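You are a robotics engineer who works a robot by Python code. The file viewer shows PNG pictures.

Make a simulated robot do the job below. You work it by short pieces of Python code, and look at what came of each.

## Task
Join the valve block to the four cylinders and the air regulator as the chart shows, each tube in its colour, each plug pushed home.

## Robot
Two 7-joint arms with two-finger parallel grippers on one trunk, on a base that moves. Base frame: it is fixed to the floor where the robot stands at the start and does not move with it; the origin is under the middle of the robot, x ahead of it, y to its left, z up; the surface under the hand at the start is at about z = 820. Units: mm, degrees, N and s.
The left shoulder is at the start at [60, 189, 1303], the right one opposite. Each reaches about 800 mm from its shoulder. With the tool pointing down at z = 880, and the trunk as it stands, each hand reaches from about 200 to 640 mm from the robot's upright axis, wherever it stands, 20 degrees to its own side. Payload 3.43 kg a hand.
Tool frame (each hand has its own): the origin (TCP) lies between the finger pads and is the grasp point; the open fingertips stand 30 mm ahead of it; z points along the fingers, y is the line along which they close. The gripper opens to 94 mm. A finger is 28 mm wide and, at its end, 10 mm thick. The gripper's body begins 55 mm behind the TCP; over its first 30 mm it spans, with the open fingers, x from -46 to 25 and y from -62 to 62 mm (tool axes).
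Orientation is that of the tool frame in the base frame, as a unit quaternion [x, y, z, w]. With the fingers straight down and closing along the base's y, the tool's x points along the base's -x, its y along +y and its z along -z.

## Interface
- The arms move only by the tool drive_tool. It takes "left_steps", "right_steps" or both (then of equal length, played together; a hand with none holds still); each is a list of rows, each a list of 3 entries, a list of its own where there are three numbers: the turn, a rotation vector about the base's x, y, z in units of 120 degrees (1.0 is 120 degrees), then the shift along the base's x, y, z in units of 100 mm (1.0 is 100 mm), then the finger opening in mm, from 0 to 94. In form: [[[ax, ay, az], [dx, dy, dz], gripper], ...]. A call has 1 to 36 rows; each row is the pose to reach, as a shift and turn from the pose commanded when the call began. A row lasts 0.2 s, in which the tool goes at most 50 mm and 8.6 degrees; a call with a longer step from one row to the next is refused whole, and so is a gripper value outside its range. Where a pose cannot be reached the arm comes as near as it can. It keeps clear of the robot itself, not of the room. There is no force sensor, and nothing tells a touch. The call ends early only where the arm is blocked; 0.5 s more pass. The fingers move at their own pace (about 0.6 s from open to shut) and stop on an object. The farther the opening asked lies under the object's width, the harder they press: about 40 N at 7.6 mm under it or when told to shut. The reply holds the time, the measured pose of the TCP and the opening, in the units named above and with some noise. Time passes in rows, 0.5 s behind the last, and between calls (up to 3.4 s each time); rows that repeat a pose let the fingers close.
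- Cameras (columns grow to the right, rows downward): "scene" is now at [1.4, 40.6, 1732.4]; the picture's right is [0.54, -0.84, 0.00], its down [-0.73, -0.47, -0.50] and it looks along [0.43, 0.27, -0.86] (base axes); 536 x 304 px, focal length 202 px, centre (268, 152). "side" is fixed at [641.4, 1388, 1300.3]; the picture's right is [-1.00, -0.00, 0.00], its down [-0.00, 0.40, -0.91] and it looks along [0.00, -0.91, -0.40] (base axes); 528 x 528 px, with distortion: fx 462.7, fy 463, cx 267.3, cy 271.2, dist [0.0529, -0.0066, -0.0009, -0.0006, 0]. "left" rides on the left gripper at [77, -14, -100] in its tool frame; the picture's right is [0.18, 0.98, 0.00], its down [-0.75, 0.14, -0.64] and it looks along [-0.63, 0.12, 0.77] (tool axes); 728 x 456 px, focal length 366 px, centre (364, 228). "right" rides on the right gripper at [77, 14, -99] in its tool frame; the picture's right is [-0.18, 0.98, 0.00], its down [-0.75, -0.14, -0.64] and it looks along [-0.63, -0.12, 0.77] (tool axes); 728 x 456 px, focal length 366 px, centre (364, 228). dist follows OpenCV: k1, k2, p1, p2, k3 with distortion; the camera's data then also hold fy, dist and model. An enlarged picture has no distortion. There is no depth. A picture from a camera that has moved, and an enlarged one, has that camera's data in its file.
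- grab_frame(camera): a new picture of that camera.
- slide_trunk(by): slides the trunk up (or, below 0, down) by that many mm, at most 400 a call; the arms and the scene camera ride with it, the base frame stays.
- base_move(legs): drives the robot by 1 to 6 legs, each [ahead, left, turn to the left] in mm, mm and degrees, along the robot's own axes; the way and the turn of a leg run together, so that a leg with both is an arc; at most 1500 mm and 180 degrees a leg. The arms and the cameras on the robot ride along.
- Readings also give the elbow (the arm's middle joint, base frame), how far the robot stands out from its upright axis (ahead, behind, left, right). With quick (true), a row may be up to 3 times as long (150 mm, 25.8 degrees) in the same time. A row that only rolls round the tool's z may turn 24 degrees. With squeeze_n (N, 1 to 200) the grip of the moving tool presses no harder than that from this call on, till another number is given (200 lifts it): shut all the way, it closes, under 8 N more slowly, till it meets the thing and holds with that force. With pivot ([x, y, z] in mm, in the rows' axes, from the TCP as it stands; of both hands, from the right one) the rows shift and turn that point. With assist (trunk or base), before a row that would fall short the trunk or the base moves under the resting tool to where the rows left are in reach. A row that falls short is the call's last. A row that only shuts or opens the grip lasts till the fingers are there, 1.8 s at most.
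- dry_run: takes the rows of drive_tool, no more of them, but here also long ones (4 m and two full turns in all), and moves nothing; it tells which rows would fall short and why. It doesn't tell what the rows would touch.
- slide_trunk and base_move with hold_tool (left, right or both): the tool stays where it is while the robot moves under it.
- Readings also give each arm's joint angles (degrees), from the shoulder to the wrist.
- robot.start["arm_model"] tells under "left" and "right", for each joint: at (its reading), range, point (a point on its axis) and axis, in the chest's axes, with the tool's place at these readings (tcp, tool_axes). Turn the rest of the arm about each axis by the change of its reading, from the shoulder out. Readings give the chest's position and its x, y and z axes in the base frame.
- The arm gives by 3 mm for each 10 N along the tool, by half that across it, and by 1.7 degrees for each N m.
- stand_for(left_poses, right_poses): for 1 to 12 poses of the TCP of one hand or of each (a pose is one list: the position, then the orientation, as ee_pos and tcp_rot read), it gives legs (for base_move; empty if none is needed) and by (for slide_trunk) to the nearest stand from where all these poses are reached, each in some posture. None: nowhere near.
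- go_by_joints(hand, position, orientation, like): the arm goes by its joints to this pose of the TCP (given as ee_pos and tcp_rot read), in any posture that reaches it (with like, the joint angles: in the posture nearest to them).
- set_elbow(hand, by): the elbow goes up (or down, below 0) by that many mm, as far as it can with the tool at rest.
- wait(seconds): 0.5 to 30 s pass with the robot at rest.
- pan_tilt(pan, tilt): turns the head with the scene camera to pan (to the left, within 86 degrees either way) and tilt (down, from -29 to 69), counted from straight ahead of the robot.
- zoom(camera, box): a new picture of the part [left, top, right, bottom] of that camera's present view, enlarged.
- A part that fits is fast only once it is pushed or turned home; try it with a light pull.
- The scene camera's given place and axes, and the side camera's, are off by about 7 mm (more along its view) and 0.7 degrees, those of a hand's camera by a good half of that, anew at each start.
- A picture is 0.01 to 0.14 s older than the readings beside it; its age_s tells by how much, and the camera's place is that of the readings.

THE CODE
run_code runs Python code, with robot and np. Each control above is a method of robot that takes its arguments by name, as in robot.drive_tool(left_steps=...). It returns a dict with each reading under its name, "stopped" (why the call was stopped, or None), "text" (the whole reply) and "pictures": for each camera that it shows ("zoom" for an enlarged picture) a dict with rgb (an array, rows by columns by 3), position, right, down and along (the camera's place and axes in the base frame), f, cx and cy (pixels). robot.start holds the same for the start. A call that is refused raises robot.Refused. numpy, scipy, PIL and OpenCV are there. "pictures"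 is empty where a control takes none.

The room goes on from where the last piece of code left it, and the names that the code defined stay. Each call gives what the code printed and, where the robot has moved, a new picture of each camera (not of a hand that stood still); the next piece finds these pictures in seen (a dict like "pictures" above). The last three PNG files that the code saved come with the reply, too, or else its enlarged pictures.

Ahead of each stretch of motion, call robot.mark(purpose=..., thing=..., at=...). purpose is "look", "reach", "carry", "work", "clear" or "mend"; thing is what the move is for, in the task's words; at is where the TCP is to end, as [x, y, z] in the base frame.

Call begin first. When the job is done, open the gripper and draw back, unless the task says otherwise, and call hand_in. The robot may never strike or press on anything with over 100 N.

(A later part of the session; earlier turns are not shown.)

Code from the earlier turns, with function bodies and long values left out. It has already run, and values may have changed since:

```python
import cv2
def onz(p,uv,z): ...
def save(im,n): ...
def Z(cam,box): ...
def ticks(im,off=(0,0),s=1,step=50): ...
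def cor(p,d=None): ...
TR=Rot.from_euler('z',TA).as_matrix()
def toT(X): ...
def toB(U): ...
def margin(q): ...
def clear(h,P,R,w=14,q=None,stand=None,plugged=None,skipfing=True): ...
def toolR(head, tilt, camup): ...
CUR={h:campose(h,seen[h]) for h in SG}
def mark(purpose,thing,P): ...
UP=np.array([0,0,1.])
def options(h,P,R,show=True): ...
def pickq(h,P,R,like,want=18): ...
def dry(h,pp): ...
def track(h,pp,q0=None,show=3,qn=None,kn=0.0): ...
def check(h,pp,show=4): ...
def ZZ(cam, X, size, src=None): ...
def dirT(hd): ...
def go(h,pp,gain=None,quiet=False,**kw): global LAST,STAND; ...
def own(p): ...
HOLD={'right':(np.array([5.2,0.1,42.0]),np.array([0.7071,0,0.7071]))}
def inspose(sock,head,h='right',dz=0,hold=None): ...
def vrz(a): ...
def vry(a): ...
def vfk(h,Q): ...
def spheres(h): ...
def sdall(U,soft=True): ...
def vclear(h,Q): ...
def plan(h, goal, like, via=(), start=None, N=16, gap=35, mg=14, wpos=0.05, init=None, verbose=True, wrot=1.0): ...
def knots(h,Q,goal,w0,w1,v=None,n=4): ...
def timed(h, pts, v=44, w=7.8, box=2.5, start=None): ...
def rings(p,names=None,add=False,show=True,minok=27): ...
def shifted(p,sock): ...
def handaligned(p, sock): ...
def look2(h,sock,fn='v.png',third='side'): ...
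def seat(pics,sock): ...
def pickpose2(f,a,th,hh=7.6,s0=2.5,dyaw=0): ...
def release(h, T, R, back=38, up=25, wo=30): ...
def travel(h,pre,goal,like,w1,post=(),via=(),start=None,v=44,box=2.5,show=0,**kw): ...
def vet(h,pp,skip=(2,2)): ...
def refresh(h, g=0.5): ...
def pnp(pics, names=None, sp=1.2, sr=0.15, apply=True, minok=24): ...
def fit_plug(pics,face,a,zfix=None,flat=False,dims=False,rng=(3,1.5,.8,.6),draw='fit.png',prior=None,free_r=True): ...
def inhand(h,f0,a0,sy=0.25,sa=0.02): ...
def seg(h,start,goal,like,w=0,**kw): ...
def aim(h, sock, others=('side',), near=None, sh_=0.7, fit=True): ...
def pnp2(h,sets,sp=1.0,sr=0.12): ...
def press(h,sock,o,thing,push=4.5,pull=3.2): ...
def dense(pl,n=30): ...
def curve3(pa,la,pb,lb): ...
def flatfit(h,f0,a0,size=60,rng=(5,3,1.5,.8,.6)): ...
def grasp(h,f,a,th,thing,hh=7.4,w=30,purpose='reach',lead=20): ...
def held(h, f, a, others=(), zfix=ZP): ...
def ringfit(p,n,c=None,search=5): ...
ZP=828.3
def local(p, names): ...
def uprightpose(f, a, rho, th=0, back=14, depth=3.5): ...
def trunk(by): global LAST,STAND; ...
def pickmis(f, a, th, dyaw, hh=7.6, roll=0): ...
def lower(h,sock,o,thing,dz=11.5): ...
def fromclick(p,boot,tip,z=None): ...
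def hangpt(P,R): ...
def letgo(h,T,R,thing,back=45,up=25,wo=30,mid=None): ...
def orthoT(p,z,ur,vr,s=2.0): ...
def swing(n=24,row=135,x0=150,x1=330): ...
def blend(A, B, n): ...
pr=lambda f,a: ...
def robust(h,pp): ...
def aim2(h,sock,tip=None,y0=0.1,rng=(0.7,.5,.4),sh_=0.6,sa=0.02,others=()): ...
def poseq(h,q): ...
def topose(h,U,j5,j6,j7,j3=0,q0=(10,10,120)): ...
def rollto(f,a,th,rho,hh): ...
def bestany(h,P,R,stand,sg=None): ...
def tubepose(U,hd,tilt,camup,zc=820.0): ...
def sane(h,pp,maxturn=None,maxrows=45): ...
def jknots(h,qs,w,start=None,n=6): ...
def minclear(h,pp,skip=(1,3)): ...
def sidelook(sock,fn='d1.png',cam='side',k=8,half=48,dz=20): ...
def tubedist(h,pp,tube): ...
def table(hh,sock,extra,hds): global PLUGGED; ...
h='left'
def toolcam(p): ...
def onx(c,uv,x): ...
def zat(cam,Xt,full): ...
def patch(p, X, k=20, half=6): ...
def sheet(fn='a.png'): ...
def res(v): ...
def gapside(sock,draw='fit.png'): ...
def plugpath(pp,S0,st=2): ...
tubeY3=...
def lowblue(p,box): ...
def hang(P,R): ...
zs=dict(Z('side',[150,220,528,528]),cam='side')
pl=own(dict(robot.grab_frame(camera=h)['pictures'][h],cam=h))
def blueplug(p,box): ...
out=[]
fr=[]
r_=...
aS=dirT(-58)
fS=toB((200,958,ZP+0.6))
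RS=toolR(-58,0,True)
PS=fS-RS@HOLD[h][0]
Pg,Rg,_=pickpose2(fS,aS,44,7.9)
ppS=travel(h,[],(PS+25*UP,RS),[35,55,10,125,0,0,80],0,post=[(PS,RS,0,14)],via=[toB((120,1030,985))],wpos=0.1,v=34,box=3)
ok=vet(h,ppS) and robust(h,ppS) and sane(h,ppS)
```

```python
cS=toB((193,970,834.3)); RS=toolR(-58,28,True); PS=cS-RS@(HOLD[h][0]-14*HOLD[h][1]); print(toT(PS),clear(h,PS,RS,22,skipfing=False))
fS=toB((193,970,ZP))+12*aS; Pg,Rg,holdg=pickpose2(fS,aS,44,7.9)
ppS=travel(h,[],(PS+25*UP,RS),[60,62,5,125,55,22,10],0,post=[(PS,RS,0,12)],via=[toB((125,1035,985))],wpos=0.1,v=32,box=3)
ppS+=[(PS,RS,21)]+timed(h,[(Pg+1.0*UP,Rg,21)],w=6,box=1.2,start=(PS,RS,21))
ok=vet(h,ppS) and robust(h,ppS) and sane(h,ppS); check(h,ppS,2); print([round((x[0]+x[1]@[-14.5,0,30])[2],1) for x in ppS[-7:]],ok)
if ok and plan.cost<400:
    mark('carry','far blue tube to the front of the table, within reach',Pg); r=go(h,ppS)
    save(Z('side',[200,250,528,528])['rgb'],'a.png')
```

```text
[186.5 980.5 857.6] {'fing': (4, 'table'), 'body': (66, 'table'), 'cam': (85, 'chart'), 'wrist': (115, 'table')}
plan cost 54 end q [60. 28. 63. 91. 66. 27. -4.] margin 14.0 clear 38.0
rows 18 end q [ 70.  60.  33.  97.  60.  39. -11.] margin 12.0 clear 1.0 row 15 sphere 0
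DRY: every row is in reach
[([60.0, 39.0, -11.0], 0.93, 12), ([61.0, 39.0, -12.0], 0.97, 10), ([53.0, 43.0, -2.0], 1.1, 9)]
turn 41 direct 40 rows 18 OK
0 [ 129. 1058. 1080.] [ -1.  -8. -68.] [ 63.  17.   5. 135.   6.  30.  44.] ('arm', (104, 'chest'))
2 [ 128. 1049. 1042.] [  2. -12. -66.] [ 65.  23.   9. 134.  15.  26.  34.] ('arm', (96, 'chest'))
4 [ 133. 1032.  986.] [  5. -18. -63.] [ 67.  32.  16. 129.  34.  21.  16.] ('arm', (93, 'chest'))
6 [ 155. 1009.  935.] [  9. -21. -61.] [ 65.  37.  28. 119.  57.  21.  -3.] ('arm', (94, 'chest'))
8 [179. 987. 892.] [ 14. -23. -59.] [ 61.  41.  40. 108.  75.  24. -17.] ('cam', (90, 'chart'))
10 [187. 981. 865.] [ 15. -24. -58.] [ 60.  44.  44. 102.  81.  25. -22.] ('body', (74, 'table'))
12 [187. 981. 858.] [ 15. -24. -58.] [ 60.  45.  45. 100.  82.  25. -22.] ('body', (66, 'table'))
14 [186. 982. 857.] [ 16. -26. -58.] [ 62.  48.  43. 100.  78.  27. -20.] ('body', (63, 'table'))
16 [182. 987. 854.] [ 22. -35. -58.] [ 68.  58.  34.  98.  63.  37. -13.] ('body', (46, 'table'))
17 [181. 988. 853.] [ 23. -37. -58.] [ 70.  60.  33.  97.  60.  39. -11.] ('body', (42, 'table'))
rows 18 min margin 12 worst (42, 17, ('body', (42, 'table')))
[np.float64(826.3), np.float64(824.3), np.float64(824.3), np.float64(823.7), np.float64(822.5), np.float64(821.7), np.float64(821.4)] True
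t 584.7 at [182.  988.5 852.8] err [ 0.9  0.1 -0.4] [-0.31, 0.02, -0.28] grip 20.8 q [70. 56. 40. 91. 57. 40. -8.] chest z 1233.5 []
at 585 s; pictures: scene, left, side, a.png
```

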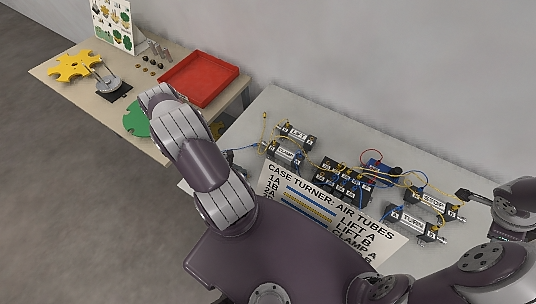

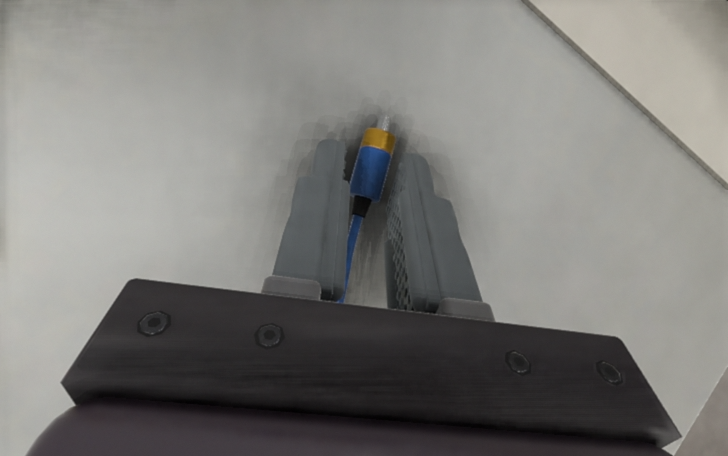

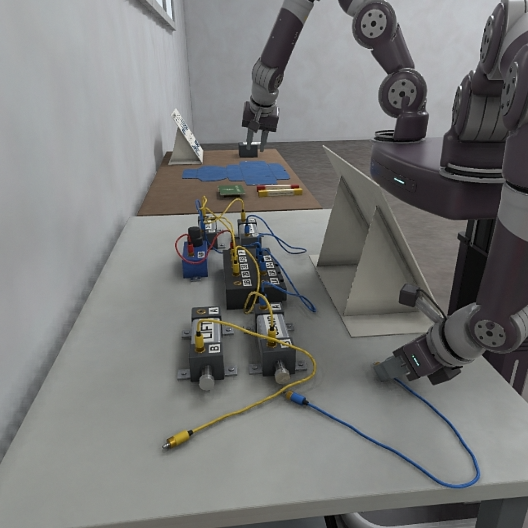

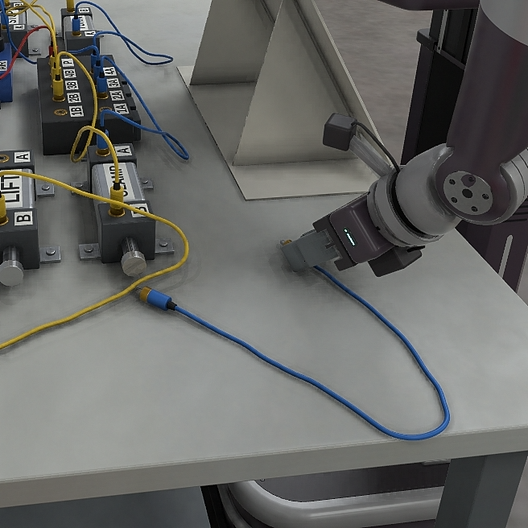

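```python
p=refresh(h); p=own(dict(p,cam=h)); save(ticks(p['rgb']),'a.png')
f0,a0=fromclick(p,(358,217),(386,114)); f,a=flatfit(h,f0,a0,rng=(2.5,1.5,.8,.6)); P,R=CUR[h]; print('in tool',((f-P)@R).round(1),(a@R).round(3).tolist())
```

```text
settled [ 0.9 -0.4  0.1]
click length 46.0 [185.2 985.4 828.3] -65.6
plug [200.1 952.3 828.3] -65.9 [np.float64(-0.16)] (39, 0.73)
in tool [11.9  3.6 45.7] [0.711, 0.135, 0.69]
at 585 s; pictures: a.png, fit.png
```

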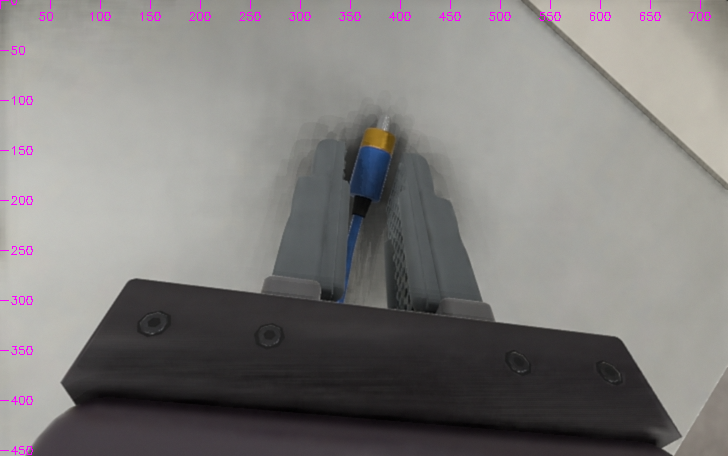

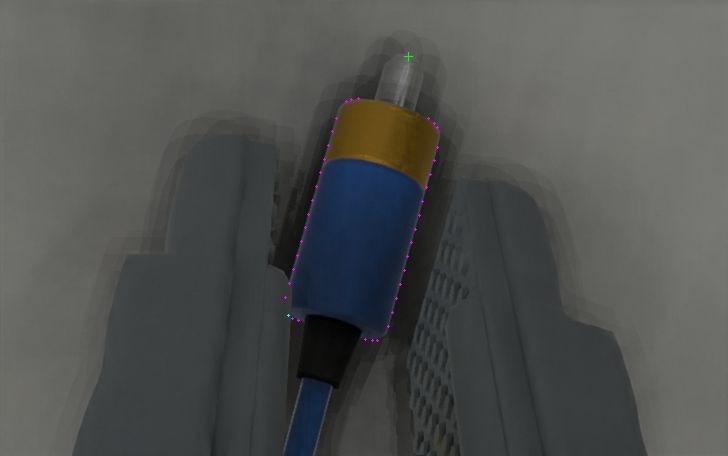

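```python
Pp,Rp,hold=pickmis(f,a,44,2.5,7.9,0); P,R=CUR[h]; print((Pp-P)@TR)
pp=[(Pp+0.4*UP,Rp,21),(Pp,Rp,21),(Pp,Rp,0)]
if 'every row' in dry(h,pp)['text']:
    mark('reach','blue tube plug for 1A',Pp); r=go(h,pp,gain=0.4); HOLD[h]=hold
    P,R=CUR[h]; print('C0 z',(P+R@[-14.5,0,30])[2].round(1)); a1=R@hold[1]; a1[2]=0; a1/=np.linalg.norm(a1); held(h,P+R@hold[0],a1)
```

```text
[ 3.9 -5.6 -0.8]
DRY: every row is in reach
t 585.7 at [185.5 983.1 851.6] err [-0.9  0.6 -1.1] [-0.12, -0.01, -0.0] grip 12.3 q [67. 56. 39. 90. 54. 41. -7.] chest z 1233.5 []
C0 z 820.0
in tool [7.96, 0.48, 41.25] [0.719, 0.015, 0.695] planned [7.79, 0.0, 40.55] [np.float64(-0.1)] (24, 0.83)
at 586 s; pictures: scene, left, side, fit.png
```

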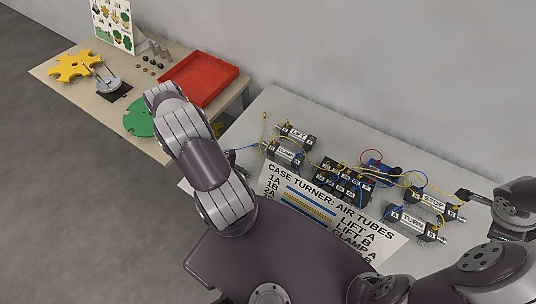

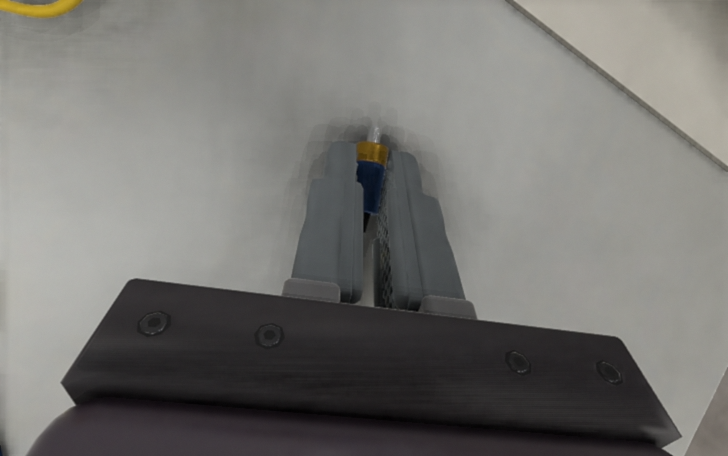

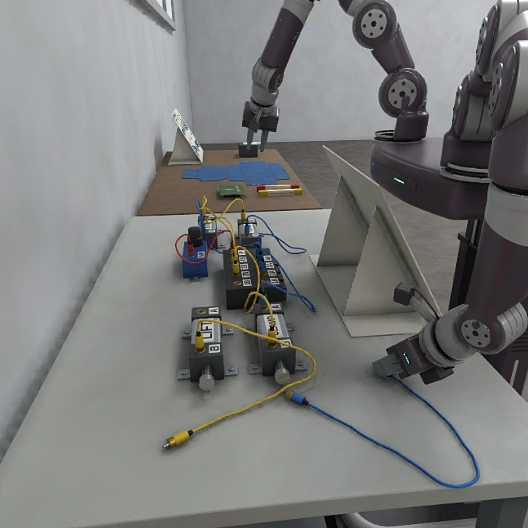

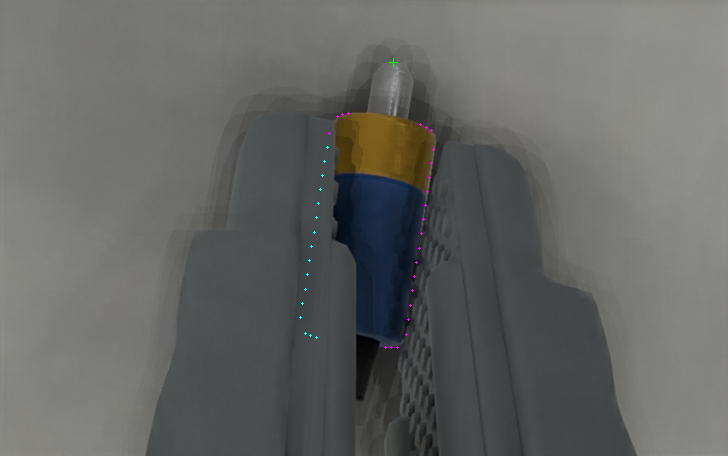

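```python
P,R=CUR[h]; pre=[(P+25*UP,R,0)]; q0=track(h,pre,show=0)[-1]
ks=[topose(h,(185,1050,1030),22,36,-5,j3=18,q0=(55,30,110))[1],topose(h,(255,1030,1195),-28,30,0,j3=6,q0=(35,0,125))[1],topose(h,(345,900,1180),-70,6,6,j3=4,q0=(10,5,130))[1],topose(h,(372,775,1065),-74,-26,6,j3=6,q0=(0,30,125))[1]]
Pi,Ri=inspose('1A',-76,h,dz=22); gpre=(Pi+28*UP,Ri)
qe=pickq(h,gpre[0],gpre[1],[-5,52,10,120,-68,-45,3]); print(qe.round(),toT(Pi))
tubeB2=np.array([toB(x) for x in [(377,803,907),(372,800,928),(355,795,932),(325,790,905),(290,790,870),(270,800,835),(275,760,840),(305,700,885),(340,655,930),(358,644,928),(361,642,907)]])
print(tubedist(h,[(Pi-22*UP,Ri,14)],tubeB2),tubedist(h,[(Pi-22*UP,Ri,14)],tubeY3),clear(h,Pi-22*UP,Ri,24))
K=jknots(h,[q0]+ks+[qe],0,start=pre[-1]); K[-1]=(gpre[0],gpre[1],0)
k=int(np.argmin([abs(toT(x[0])[2]-1015)+(999 if toT(x[0])[1]>800 else 0) for x in K])); print(k,len(K),toT(K[k][0]))
ppA=timed(h,pre+K[:k+1],v=40,box=3.5); Krest=K[k+1:]
ok=vet(h,ppA); robust(h,ppA); sane(h,ppA,maxturn=260); check(h,ppA,3); plugpath(ppA,toB((330,1038,828)),3); print(ok)
```

```text
[ 185. 1050. 1030.] [   3.  -19. -106.] [ 59.  26.  18. 118.  22.  36.  -5.]
[ 255. 1030. 1195.] [   9.   21. -174.] [ 28.  -4.   6. 133. -28.  30.   0.]
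[ 345.  900. 1180.] [ 33.  10. 125.] [  6.  -1.   4. 141. -70.   6.   6.]
[ 372.  775. 1065.] [ 22. -24. 112.] [  3.  27.   6. 132. -74. -26.   6.]
[  2.  56.   6. 121. -76. -46.  -3.] [355.2 709.2 927.1]
[(15, 'body')] [(7, 'fing')] {'fing': (4, 'block'), 'body': (25, 'pCLAMPA'), 'cam': (42, 'clamp'), 'wrist': (51, 'pCLAMPA')}
31 35 [ 369.2  742.1 1021.7]
rows 35 end q [  2.  44.  -4. 133. -74. -36.   3.] margin 0.0 clear 41.0 row 2 sphere 0
DRY: every row is in reach
[([-74.0, -36.0, 3.0], 0.59, 23), ([-77.0, -35.0, 7.0], 0.52, 30), ([-85.0, -34.0, 16.0], 0.4, 41)]
turn 235 direct 173 rows 35 OK
0 [186. 984. 857.] [ 20. -39. -64.] [67. 55. 39. 91. 54. 41. -7.] ('body', (46, 'table'))
3 [ 186. 1011.  923.] [ 15. -35. -75.] [ 65.  42.  36. 100.  45.  40.  -5.] ('fing', (115, 'chart'))
6 [ 186. 1041.  996.] [  7. -25. -95.] [ 62.  27.  30. 108.  29.  38.  -4.] ('arm', (119, 'chest'))
9 [ 189. 1055. 1057.] [   1.  -14. -115.] [ 56.  15.  25. 114.  15.  37.  -4.] ('arm', (124, 'chest'))
12 [ 207. 1058. 1115.] [   1.   -1. -134.] [ 48.   4.  22. 119.   2.  35.  -3.] ('arm', (136, 'chest'))
15 [ 231. 1048. 1166.] [   4.   12. -153.] [ 38.  -5.  19. 123. -12.  34.  -2.] ('arm', (149, 'chest'))
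18 [ 255. 1030. 1193.] [   9.   20. -174.] [ 28. -11.  19. 125. -26.  31.  -2.] ('body', (151, 'chart'))
21 [ 285. 1002. 1194.] [ 16.  24. 164.] [ 19. -13.  22. 127. -41.  26.  -2.] ('body', (137, 'chart'))
24 [ 321.  954. 1189.] [ 26.  20. 141.] [ 11. -15.  24. 128. -50.  18.  -6.] ('body', (122, 'chart'))
27 [ 352.  879. 1165.] [ 32.   4. 122.] [  6.   1.   7. 139. -41.   1. -23.] ('body', (108, 'chart'))
30 [ 370.  798. 1091.] [ 26. -18. 113.] [  4.  28.  -8. 142. -70. -20.   3.] ('cam', (83, 'chart'))
33 [ 370.  746. 1027.] [ 18. -33. 110.] [  3.  43.  -4. 134. -74. -35.   3.] ('cam', (84, 'chart'))
34 [ 369.  742. 1022.] [ 17. -34. 109.] [  2.  44.  -4. 133. -74. -36.   3.] ('cam', (84, 'chart'))
rows 35 min margin 0 worst (46, 0, ('body', (46, 'table')))
0 tip [205. 944. 833.] boot [184. 985. 833.] dist 155.0 a [0.45, -0.9, -0.0]
3 tip [200. 972. 894.] boot [ 186. 1016.  899.] dist 162.0 a [0.29, -0.95, -0.11]
6 tip [ 189. 1007.  959.] boot [ 189. 1050.  974.] dist 204.0 a [-0.01, -0.95, -0.33]
9 tip [ 184. 1030. 1014.] boot [ 197. 1067. 1038.] dist 250.0 a [-0.29, -0.8, -0.53]
12 tip [ 197. 1047. 1067.] boot [ 219. 1071. 1099.] dist 295.0 a [-0.49, -0.53, -0.7]
15 tip [ 221. 1052. 1117.] boot [ 248. 1060. 1153.] dist 336.0 a [-0.59, -0.18, -0.79]
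18 tip [ 248. 1046. 1145.] boot [ 275. 1037. 1181.] dist 358.0 a [-0.6, 0.19, -0.78]
21 tip [ 285. 1027. 1150.] boot [ 307. 1004. 1183.] dist 358.0 a [-0.49, 0.5, -0.71]
24 tip [ 331.  981. 1147.] boot [ 341.  948. 1178.] dist 362.0 a [-0.23, 0.7, -0.67]
27 tip [ 371.  896. 1121.] boot [ 370.  865. 1155.] dist 372.0 a [0.04, 0.66, -0.75]
30 tip [ 387.  796. 1043.] boot [ 383.  778. 1085.] dist 369.0 a [0.08, 0.4, -0.91]
33 tip [380. 732. 979.] boot [ 379.  723. 1025.] dist 374.0 a [0.03, 0.18, -0.98]
34 tip [380. 727. 975.] boot [ 378.  720. 1020.] dist 375.0 a [0.03, 0.16, -0.99]
True
at 586 s; pictures: scene, side
```

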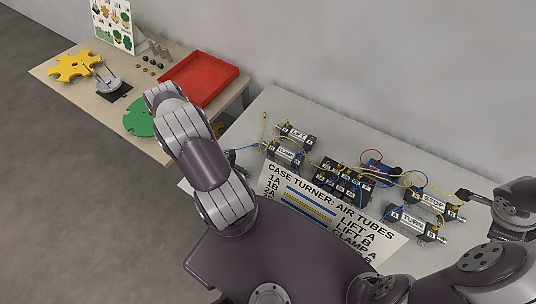

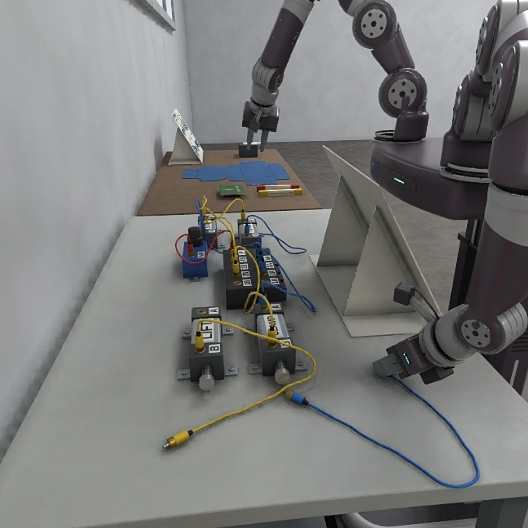

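```python
def showk(lst):
    out=[]
    for U,j5,j6,j7,j3 in lst:
        (P_,R_),q=topose(h,U,j5,j6,j7,j3=j3,q0=(35,5,120)); a_=R_@HOLD[h][1]; b_=P_+R_@HOLD[h][0]-36*a_
        print('     boot',toT(b_).round(),'a',(a_@TR).round(2).tolist(),'margin',margin(q).round(),'clear',vclear(h,q[None]).min().round()); out.append(q)
    return out
ks=showk([((175,1080,1030),22,36,-5,15),((205,1110,1200),-25,34,0,5),((250,1105,1290),-75,18,6,0),((280,1000,1265),-108,-8,14,-3),((300,860,1175),-102,-28,14,0),((340,745,1045),-84,-40,4,4)])
```

```text
[ 175. 1080. 1030.] [   6.  -18. -101.] [ 64.  28.  15. 116.  22.  36.  -5.]
     boot [ 180. 1092. 1010.] a [-0.08, -0.88, -0.46] margin 19.0 clear 114.0
[ 205. 1110. 1200.] [   1.   21. -154.] [ 45.   1.   5. 127. -25.  34.   0.]
     boot [ 221. 1124. 1188.] a [-0.63, -0.04, -0.78] margin 19.0 clear 143.0
[ 250. 1105. 1290.] [ 25.  44. 157.] [ 37. -12.   0. 138. -75.  18.   6.]
     boot [ 272. 1109. 1282.] a [-0.38, 0.77, -0.51] margin 6.0 clear 70.0
[ 280. 1000. 1265.] [ 44.  21. 118.] [  35.  -17.   -3.  149. -108.   -8.   14.]
     boot [ 299.  989. 1255.] a [0.14, 0.86, -0.49] margin -2.0 clear 46.0
[ 300.  860. 1175.] [ 32. -17. 107.] [  22.   -1.    0.  149. -102.  -28.   14.]
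     boot [ 312.  840. 1170.] a [0.25, 0.45, -0.86] margin -2.0 clear 84.0
[ 340.  745. 1045.] [ 14. -39. 104.] [  6.  35.   4. 134. -84. -40.   4.]
     boot [ 347.  722. 1045.] a [0.05, 0.1, -0.99] margin 13.0 clear 67.0
at 586 s; pictures: none, as the robot has not moved
```

```python
ks=showk([((175,1080,1000),15,34,-5,18),((210,1135,1095),-45,22,2,8),((235,1145,1185),-98,-10,12,2),((235,1115,1290),-122,-48,18,0),((260,985,1272),-120,-54,18,0),((298,855,1178),-104,-48,12,0),((340,748,1048),-84,-44,3,4)])
K=jknots(h,[q0]+ks+[qe],0,start=pre[-1],n=5); K[-1]=(gpre[0],gpre[1],0)
k=int(np.argmin([abs(toT(x[0])[2]-1020)+(999 if toT(x[0])[1]>800 else 0) for x in K])); print(k,len(K),toT(K[k][0]))
ppA=timed(h,pre+K[:k+1],v=40,box=3.5); Krest=K[k+1:]
ok=vet(h,ppA); robust(h,ppA); sane(h,ppA,maxturn=280); check(h,ppA,3); plugpath(ppA,toB((250,1070,828)),3); print(ok)
```

```text
[ 175. 1080. 1000.] [  -0.  -17. -110.] [ 61.  32.  18. 112.  15.  34.  -5.]
     boot [ 181. 1091.  979.] a [-0.25, -0.85, -0.46] margin 21.0 clear 112.0
[ 210. 1135. 1095.] [  -3.   19. -172.] [ 47.  19.   8. 125. -45.  22.   2.]
     boot [ 227. 1143. 1080.] a [-0.75, 0.13, -0.65] margin 22.0 clear 152.0
[ 235. 1145. 1185.] [ 27.  25. 149.] [ 58.   6.   2. 135. -98. -10.  12.]
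     boot [ 257. 1142. 1175.] a [-0.28, 0.67, -0.69] margin 12.0 clear 167.0
[ 235. 1115. 1290.] [ 45.   8. 127.] [  71.   -3.    0.  126. -122.  -48.   18.]
     boot [ 255. 1103. 1285.] a [0.15, 0.68, -0.72] margin 15.0 clear 137.0
[ 260.  985. 1272.] [ 46. -11. 116.] [  59.  -10.    0.  139. -120.  -54.   18.]
     boot [ 276.  967. 1270.] a [0.32, 0.49, -0.81] margin 8.0 clear 90.0
[ 298.  855. 1178.] [ 33. -34. 110.] [  33.    7.    0.  147. -104.  -48.   12.]
     boot [ 309.  834. 1179.] a [0.25, 0.16, -0.96] margin 0.0 clear 82.0
[ 340.  748. 1048.] [ 16. -42. 106.] [  8.  37.   4. 134. -84. -44.   3.]
     boot [ 347.  725. 1049.] a [0.05, 0.04, -1.0] margin 13.0 clear 66.0
41 44 [ 344.8  732.3 1015.6]
rows 42 end q [  6.  39.  12. 125. -82. -44.   2.] margin 0.0 clear 35.0 row 2 sphere 0
DRY: every row is in reach
[([-82.0, -44.0, 2.0], 0.72, 36), ([-88.0, -44.0, 10.0], 0.71, 37), ([85.0, 44.0, -159.0], 0.41, 46)]
turn 256 direct 171 rows 42 OK
0 [186. 984. 857.] [ 20. -39. -64.] [67. 55. 39. 91. 54. 41. -7.] ('body', (46, 'table'))
3 [ 186. 1015.  911.] [ 14. -35. -76.] [66. 44. 35. 98. 44. 40. -5.] ('body', (106, 'table'))
6 [ 182. 1059.  968.] [  5. -25. -96.] [ 63.  33.  30. 103.  27.  38.  -4.] ('arm', (142, 'chest'))
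9 [ 174. 1085. 1010.] [  -2.  -14. -117.] [ 59.  25.  27. 107.   9.  35.  -4.] ('arm', (148, 'chest'))
12 [ 177. 1102. 1039.] [  -8.   -3. -137.] [ 54.  19.  26. 110.  -9.  32.  -4.] ('arm', (161, 'chest'))
15 [ 194. 1119. 1069.] [  -7.   10. -158.] [ 49.  13.  26. 112. -27.  28.  -3.] ('arm', (176, 'chest'))
18 [ 214. 1142. 1107.] [   0.   22. -178.] [ 47.   5.  28. 115. -45.  22.  -5.] ('arm', (192, 'chest'))
21 [ 227. 1153. 1152.] [ 15.  28. 162.] [ 52.   1.  20. 124. -50.   6. -21.] ('arm', (202, 'chest'))
24 [ 238. 1142. 1212.] [ 33.  21. 143.] [  62.   11.  -15.  142. -108.  -20.   15.] ('arm', (224, 'chest'))
27 [ 242. 1091. 1281.] [ 45.   5. 126.] [  69.    5.  -18.  139. -121.  -47.   17.] ('arm', (232, 'chest'))
30 [ 263.  982. 1266.] [ 45. -12. 116.] [  58.   -1.  -16.  147. -119.  -53.   17.] ('fing', (181, 'chart'))
33 [ 290.  885. 1204.] [ 37. -29. 111.] [  40.    2.   -2.  147. -109.  -49.   14.] ('body', (105, 'chart'))
36 [ 320.  801. 1124.] [ 24. -39. 108.] [ 20.  18.   6. 141. -94. -45.   8.] ('body', (61, 'chart'))
39 [ 342.  743. 1037.] [ 15. -42. 105.] [  8.  35.  11. 129. -83. -44.   3.] ('cam', (68, 'chart'))
41 [ 345.  732. 1016.] [ 13. -43. 105.] [  6.  39.  12. 125. -82. -44.   2.] ('cam', (67, 'chart'))
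rows 42 min margin 0 worst (46, 0, ('body', (46, 'table')))
0 tip [205. 944. 833.] boot [184. 985. 833.] dist 108.0 a [0.45, -0.9, -0.0]
3 tip [199. 976. 882.] boot [ 186. 1020.  887.] dist 100.0 a [0.28, -0.95, -0.11]
6 tip [ 184. 1025.  931.] boot [ 185. 1068.  946.] dist 134.0 a [-0.03, -0.94, -0.33]
9 tip [ 164. 1061.  966.] boot [ 180. 1097.  990.] dist 178.0 a [-0.35, -0.79, -0.5]
12 tip [ 159. 1090.  994.] boot [ 187. 1114. 1021.] dist 208.0 a [-0.61, -0.52, -0.6]
15 tip [ 173. 1122. 1023.] boot [ 208. 1129. 1052.] dist 236.0 a [-0.75, -0.15, -0.64]
18 tip [ 199. 1160. 1063.] boot [ 232. 1149. 1093.] dist 277.0 a [-0.72, 0.24, -0.65]
21 tip [ 226. 1181. 1110.] boot [ 248. 1155. 1141.] dist 324.0 a [-0.5, 0.55, -0.67]
24 tip [ 253. 1168. 1172.] boot [ 260. 1136. 1204.] dist 382.0 a [-0.15, 0.7, -0.7]
27 tip [ 269. 1108. 1242.] boot [ 261. 1078. 1276.] dist 449.0 a [0.17, 0.65, -0.74]
30 tip [ 294.  986. 1226.] boot [ 279.  964. 1264.] dist 450.0 a [0.32, 0.47, -0.82]
33 tip [ 316.  875. 1161.] boot [ 303.  864. 1204.] dist 432.0 a [0.29, 0.23, -0.93]
36 tip [ 336.  783. 1080.] boot [ 329.  779. 1125.] dist 423.0 a [0.16, 0.08, -0.98]
39 tip [351. 722. 992.] boot [ 349.  720. 1038.] dist 420.0 a [0.04, 0.03, -1.0]
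41 tip [353. 710. 971.] boot [ 352.  709. 1017.] dist 420.0 a [0.02, 0.03, -1.0]
True
at 586 s; pictures: scene, side
```

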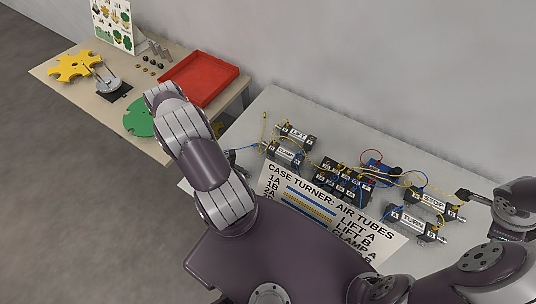

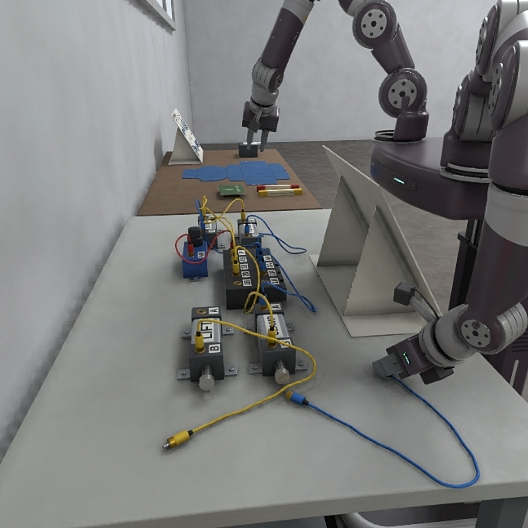

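```python
ks=showk([((175,1080,1000),15,34,-5,18),((210,1135,1095),-48,22,4,8),((232,1145,1185),-102,-14,14,2),((222,1125,1295),-134,-64,20,0),((250,990,1268),-136,-72,18,0),((295,858,1172),-118,-58,14,0),((340,748,1048),-88,-46,4,4)])
K=jknots(h,[q0]+ks+[qe],0,start=pre[-1],n=5); K[-1]=(gpre[0],gpre[1],0)
kt=int(np.argmax([toT(x[0])[2] for x in K])); print(kt,toT(K[kt][0]))
ppA=timed(h,pre+K[:kt+1],v=38,box=3); Krest=K[kt+1:]
ok=vet(h,ppA); robust(h,ppA); oks=sane(h,ppA,maxturn=240); check(h,ppA,4)
if ok and oks and minclear(h,ppA)>40:
    mark('carry','blue tube plug to 1A',Pi); r=go(h,ppA)
```

```text
[ 175. 1080. 1000.] [  -0.  -17. -110.] [ 61.  32.  18. 112.  15.  34.  -5.]
     boot [ 181. 1091.  979.] a [-0.25, -0.85, -0.46] margin 21.0 clear 112.0
[ 210. 1135. 1095.] [  -3.   20. -174.] [ 46.  19.   8. 125. -48.  22.   4.]
     boot [ 227. 1143. 1080.] a [-0.75, 0.16, -0.64] margin 22.0 clear 152.0
[ 232. 1145. 1185.] [ 29.  22. 148.] [  61.    6.    2.  135. -102.  -14.   14.]
     boot [ 254. 1141. 1176.] a [-0.24, 0.66, -0.71] margin 12.0 clear 171.0
[ 222. 1125. 1295.] [ 40.  -5. 117.] [  75.    4.    0.  114. -134.  -64.   20.]
     boot [ 239. 1108. 1289.] a [0.22, 0.57, -0.79] margin 22.0 clear 179.0
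[ 250.  990. 1268.] [ 31. -29.  99.] [  60.    2.    0.  125. -136.  -72.   18.]
     boot [ 259.  967. 1266.] a [0.34, 0.29, -0.9] margin 20.0 clear 152.0
[ 295.  858. 1172.] [ 22. -44.  99.] [  36.   15.    0.  138. -118.  -58.   14.]
     boot [ 301.  835. 1174.] a [0.23, 0.03, -0.97] margin 9.0 clear 84.0
[ 340.  748. 1048.] [ 14. -44. 103.] [ 10.  38.   4. 132. -88. -46.   4.]
     boot [ 346.  725. 1050.] a [0.05, 0.01, -1.0] margin 15.0 clear 68.0
28 [ 222.1 1122.2 1295.1]
rows 31 end q [  74.   14.  -20.  124. -134.  -64.   20.] margin 4.0 clear 39.0 row 2 sphere 0
DRY: every row is in reach
[([-134.0, -64.0, 20.0], 0.77, 33), ([-134.0, -65.0, 21.0], 0.76, 33), ([45.0, 55.0, -158.0], 0.31, 41)]
turn 208 direct 167 rows 31 OK
0 [186. 984. 858.] [ 20. -39. -64.] [67. 55. 39. 91. 54. 41. -7.] ('body', (46, 'table'))
4 [ 186. 1034.  933.] [ 11. -32. -83.] [ 65.  40.  33. 100.  38.  39.  -5.] ('body', (133, 'table'))
8 [ 176. 1079.  998.] [   0.  -18. -110.] [ 61.  28.  27. 106.  15.  36.  -4.] ('arm', (145, 'chest'))
12 [ 174. 1101. 1038.] [  -8.   -3. -137.] [ 54.  19.  26. 110.  -9.  32.  -3.] ('arm', (159, 'chest'))
16 [ 197. 1123. 1076.] [  -7.   14. -163.] [ 47.  11.  27. 113. -33.  27.  -2.] ('arm', (178, 'chest'))
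20 [ 224. 1155. 1135.] [  8.  28. 171.] [ 49.   0.  28. 117. -53.  14.  -8.] ('arm', (201, 'chest'))
24 [ 235. 1146. 1193.] [ 31.  21. 146.] [  62.   14.  -14.  142. -105.  -17.   15.] ('arm', (218, 'chest'))
28 [ 228. 1134. 1283.] [ 41.  -1. 120.] [  74.   14.  -19.  126. -131.  -57.   20.] ('arm', (257, 'chest'))
30 [ 222. 1122. 1295.] [ 40.  -6. 116.] [  74.   14.  -20.  124. -134.  -64.   20.] ('arm', (252, 'chest'))
rows 31 min margin 4 worst (46, 0, ('body', (46, 'table')))
arm room ((134, 'chest'), 2)
t 592.7 at [ 222.4 1122.6 1294.2] err [ 0.6  0.7 -1.6] [-0.04, 0.38, -0.05] grip 11.7 q [  75.   11.  -13.  121. -134.  -64.   19.] chest z 1237.0 []
at 593 s; pictures: scene, left, side
```

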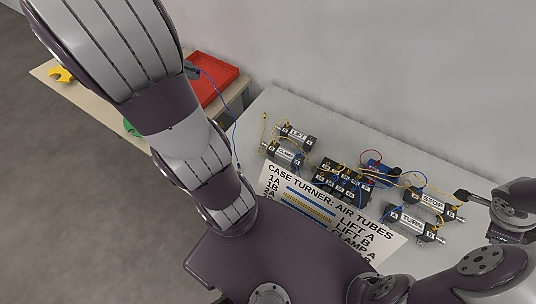

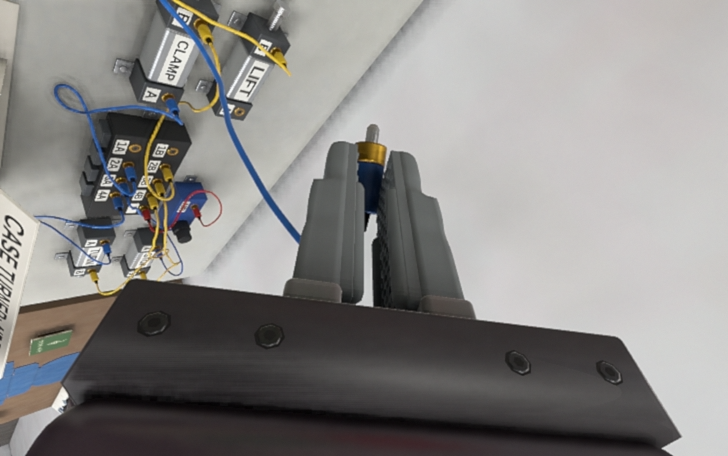

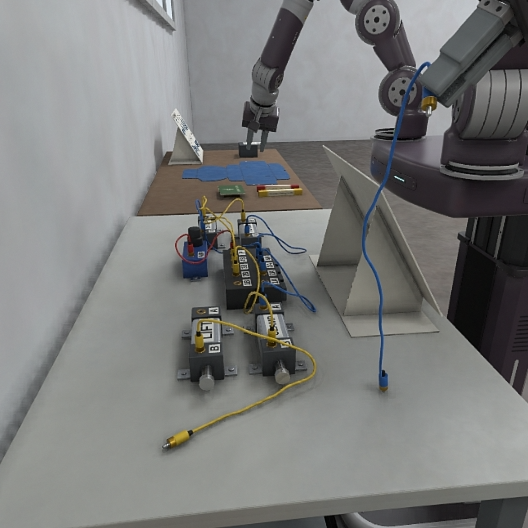

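```python
out=[]
for i in range(10):
    ps=dict(robot.grab_frame(camera='side')['pictures']['side'],cam='side'); uv=blueplug(ps,(330,340,500,480))
    out.append(None if uv is None else uv.round().astype(int).tolist())
print(out)
pc=dict(robot.grab_frame(camera='scene')['pictures']['scene'],cam='scene'); save(ticks(Z('scene',[180,100,320,200])['rgb']),'b.png'); save(Z('side',[330,300,500,470])['rgb'],'a.png')
for z in (845,865,885): print(z,toT(onz(cor(ps),np.mean([o for o in out if o],0),z)).round())
k=int(np.argmin([abs(toT(x[0])[2]-1020) for x in Krest])); print(k,len(Krest),toT(Krest[k][0]))
ppB=timed(h,Krest[:k+1],v=34,box=5); Krest2=Krest[k+1:]
ok=vet(h,ppB); robust(h,ppB); sane(h,ppB); check(h,ppB,3); plugpath(ppB,toB((240,1040,828)),2)
```

```text
[[368, 401], [368, 401], [368, 401], [368, 401], [368, 401], [368, 401], [368, 401], [368, 401], [368, 401], [368, 401]]
845 [ 250. 1061.  845.]
865 [ 259. 1084.  865.]
885 [ 268. 1107.  885.]
12 15 [ 342.8  732.9 1021.4]
rows 21 end q [  7.  40.  11. 126. -84. -46.   2.] margin 8.0 clear 60.0 row 14 sphere 4
DRY: every row is in reach
[([-84.0, -46.0, 2.0], 1.82, 6), ([-90.0, -46.0, 10.0], 1.81, 5), ([-98.0, -46.0, 22.0], 1.82, 4)]
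turn 54 direct 44 rows 21 OK
0 [ 223. 1119. 1294.] [ 40.  -6. 116.] [  74.   11.  -13.  121. -134.  -64.   19.] ('arm', (248, 'chest'))
3 [ 234. 1074. 1286.] [ 38. -15. 110.] [  70.    9.  -12.  125. -135.  -68.   18.] ('arm', (217, 'chest'))
6 [ 252.  987. 1261.] [ 31. -29. 100.] [  59.    7.  -10.  131. -135.  -70.   17.] ('fing', (169, 'chart'))
9 [ 275.  907. 1214.] [ 25. -39.  97.] [  46.   10.   -5.  137. -128.  -64.   16.] ('fing', (109, 'chart'))
12 [ 307.  839. 1154.] [ 21. -44. 100.] [  30.   18.    1.  138. -113.  -54.   12.] ('body', (71, 'chart'))
15 [ 334.  777. 1085.] [ 17. -44. 102.] [ 16.  30.   7. 133. -95. -48.   6.] ('body', (67, 'chart'))
18 [ 342.  740. 1032.] [ 13. -45. 104.] [  8.  38.  10. 128. -86. -46.   3.] ('cam', (71, 'chart'))
20 [ 343.  733. 1021.] [ 13. -45. 104.] [  7.  40.  11. 126. -84. -46.   2.] ('cam', (69, 'chart'))
rows 21 min margin 8 worst (66, 13, ('body', (66, 'chart')))
0 tip [ 250. 1128. 1252.] boot [ 239. 1102. 1288.] dist 464.0 a [0.23, 0.56, -0.8]
2 tip [ 256. 1100. 1247.] boot [ 244. 1076. 1285.] dist 458.0 a [0.26, 0.51, -0.82]
4 tip [ 266. 1045. 1237.] boot [ 251. 1026. 1276.] dist 449.0 a [0.31, 0.41, -0.86]
6 tip [ 276.  977. 1218.] boot [ 261.  965. 1259.] dist 438.0 a [0.33, 0.28, -0.9]
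8 tip [ 287.  917. 1189.] boot [ 273.  909. 1232.] dist 426.0 a [0.31, 0.16, -0.94]
10 tip [ 303.  864. 1152.] boot [ 291.  860. 1196.] dist 413.0 a [0.27, 0.07, -0.96]
12 tip [ 323.  817. 1111.] boot [ 313.  816. 1156.] dist 404.0 a [0.21, 0.03, -0.98]
14 tip [ 340.  774. 1066.] boot [ 333.  774. 1112.] dist 400.0 a [0.15, 0.01, -0.99]
16 tip [ 348.  738. 1020.] boot [ 344.  738. 1065.] dist 398.0 a [0.08, 0.01, -1.0]
18 tip [350. 716. 988.] boot [ 348.  716. 1034.] dist 399.0 a [0.04, 0.0, -1.0]
20 tip [350. 710. 977.] boot [ 349.  710. 1023.] dist 399.0 a [0.03, -0.0, -1.0]
at 596 s; pictures: scene, side, b.png, a.png
```

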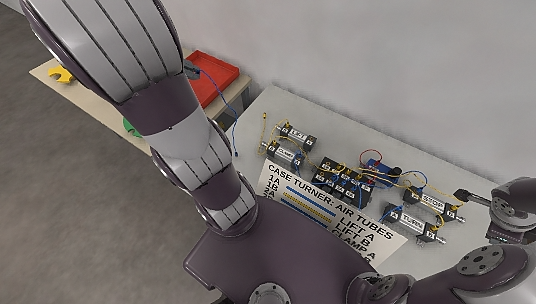

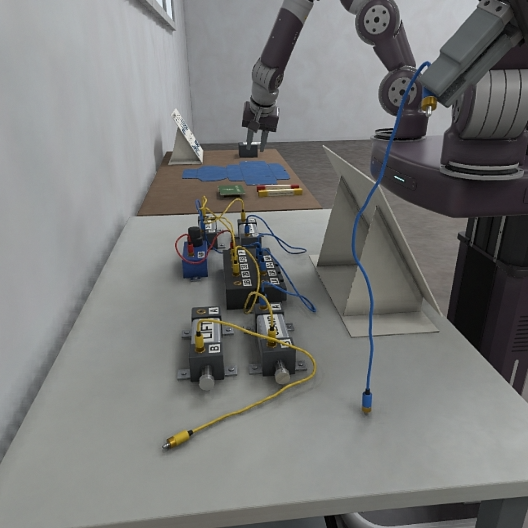

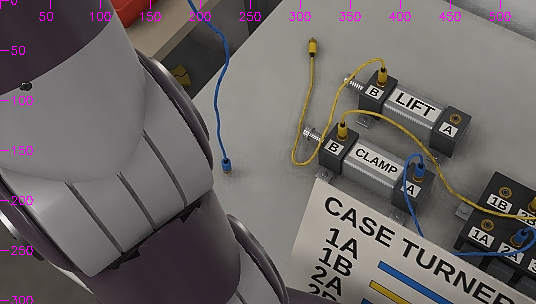

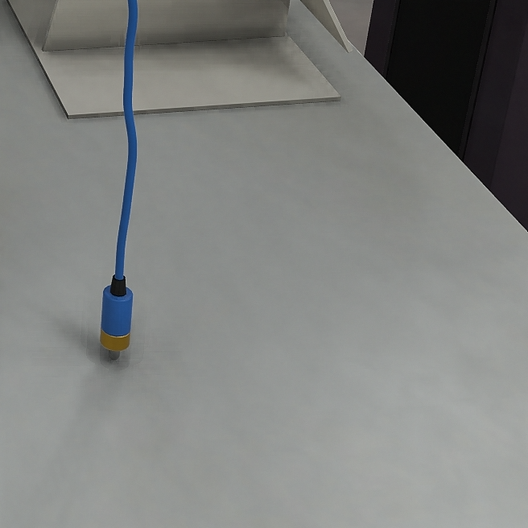

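```python
r=go(h,ppB); save(ZZ('side',toB((330,880,900)),420)['rgb'],'a.png'); save(ZZ('scene',toB((330,850,900)),460)['rgb'],'b.png')
```

```text
t 600.3 at [ 342.6  732.6 1021.7] err [-0.4 -0.6  0.6] [-0.3, 0.12, 0.04] grip 11.7 q [  7.  38.  15. 124. -85. -46.   3.] chest z 1237.8 []
at 600 s; pictures: scene, left, side, a.png, b.png
```

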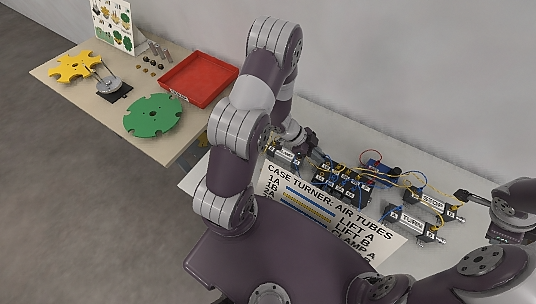

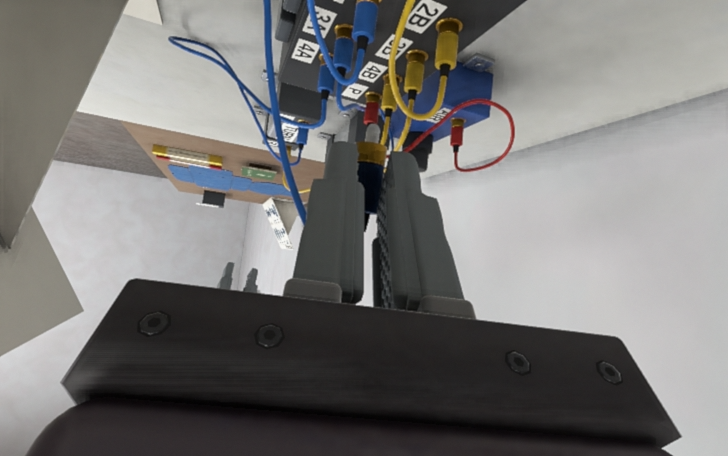

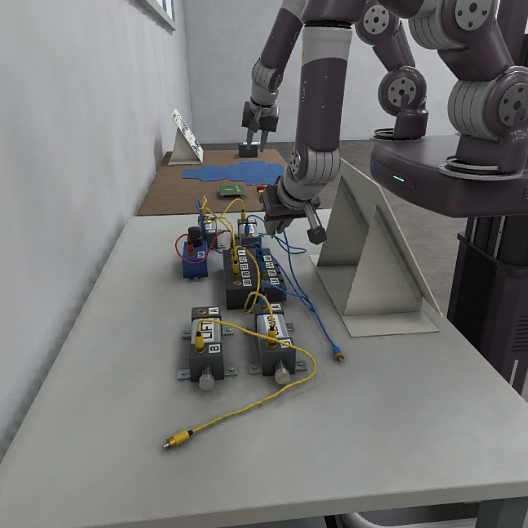

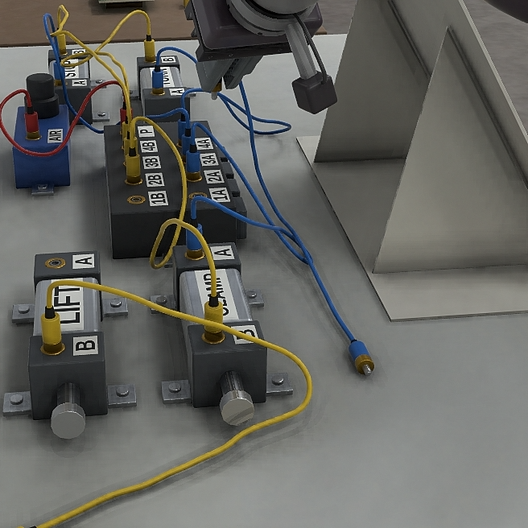

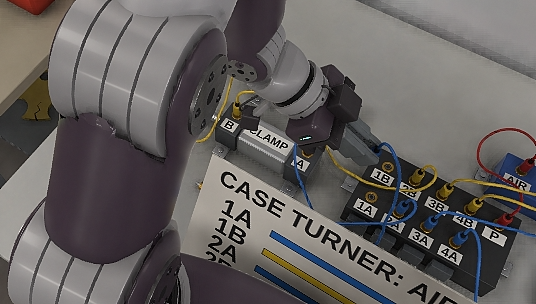

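```python
pp=timed(h,Krest2+[(Pi,Ri,0,16)],v=24,box=2)
print(min(tubedist(h,pp,tubeB2)),min(tubedist(h,pp,tubeY3)))
if vet(h,pp) and sane(h,pp):
    r=go(h,pp); save(ZZ('side',toB((330,830,880)),330)['rgb'],'a.png')
```

```text
(17, 'fing') (19, 'fing')
rows 7 end q [  2.  55.  19. 109. -76. -47.  -4.] margin 24.0 clear 21.0 row 4 sphere 3
DRY: every row is in reach
turn 1 direct 1 rows 7 OK
t 602.2 at [355.2 709.2 927.4] err [-0.1  0.3  1.3] [0.2, -0.12, 0.12] grip 11.7 q [  2.  54.  20. 110. -75. -47.  -5.] chest z 1237.8 []
at 602 s; pictures: scene, left, side, a.png
```

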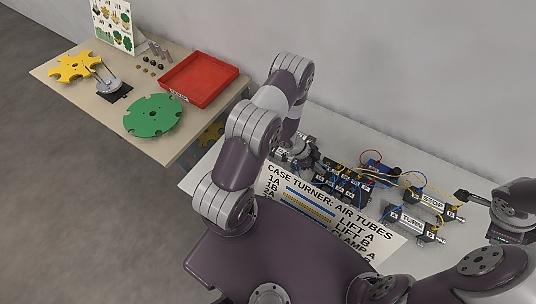

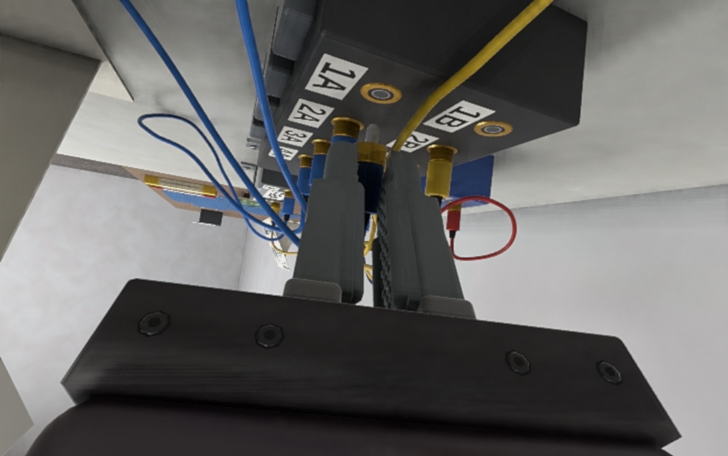

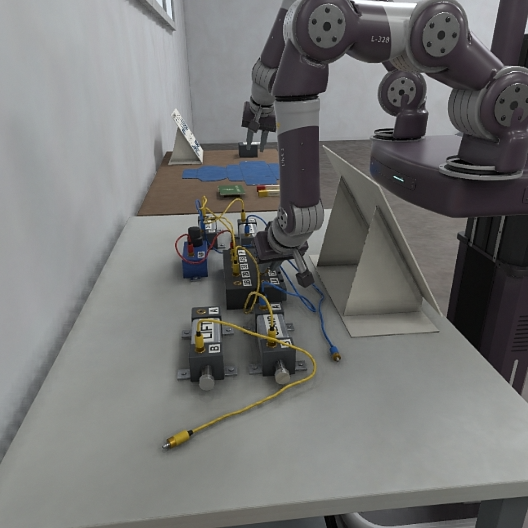

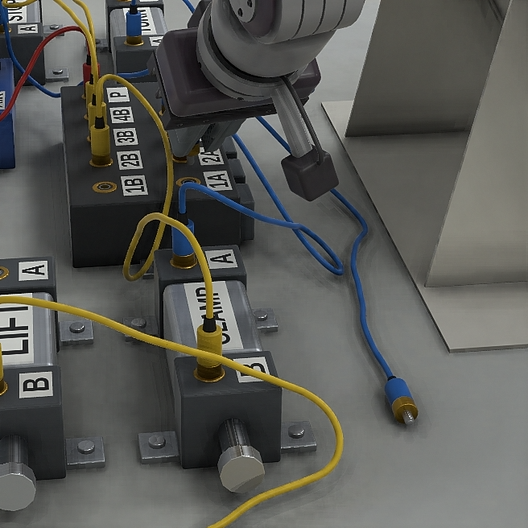

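```python
p=refresh(h); o,a_,o0=aim(h,'1A',others=(),sh_=1.2); sidelook('1A',k=5,half=90,dz=14)
```

```text
settled [ 0.4 -0.2  2. ]
pnp ['1A'] shift [-0.63, -0.84, 1.23] turn [-0.02, 0.01, -0.01] res 0.1 scales [np.float64(1.014)]
pnp [('1A', 1.014), ('1B', 1.033)] shift [-0.84, -0.32, 1.53] turn [-0.01, 0.01, 0.01] res 0.6
prior [-0.81, -0.18, 23.82] axis [0.001, 0.002, -1.0]
fit   [-0.8, -1.35, 23.41] axis [0.004, 0.006, -1.0] [np.float64(-0.07)] (14, 1.04) in tool [7.46, 0.2, 42.36] [0.721, 0.005, 0.692]
marks [[452.0, 628.0], [451.0, 478.0], [450.0, 352.0], [449.0, 173.0], [447.0, -8.0]] per mm u [-13.7   0.8] v [1.5 5.9]
at 602 s; pictures: fit.png, d1.png
```

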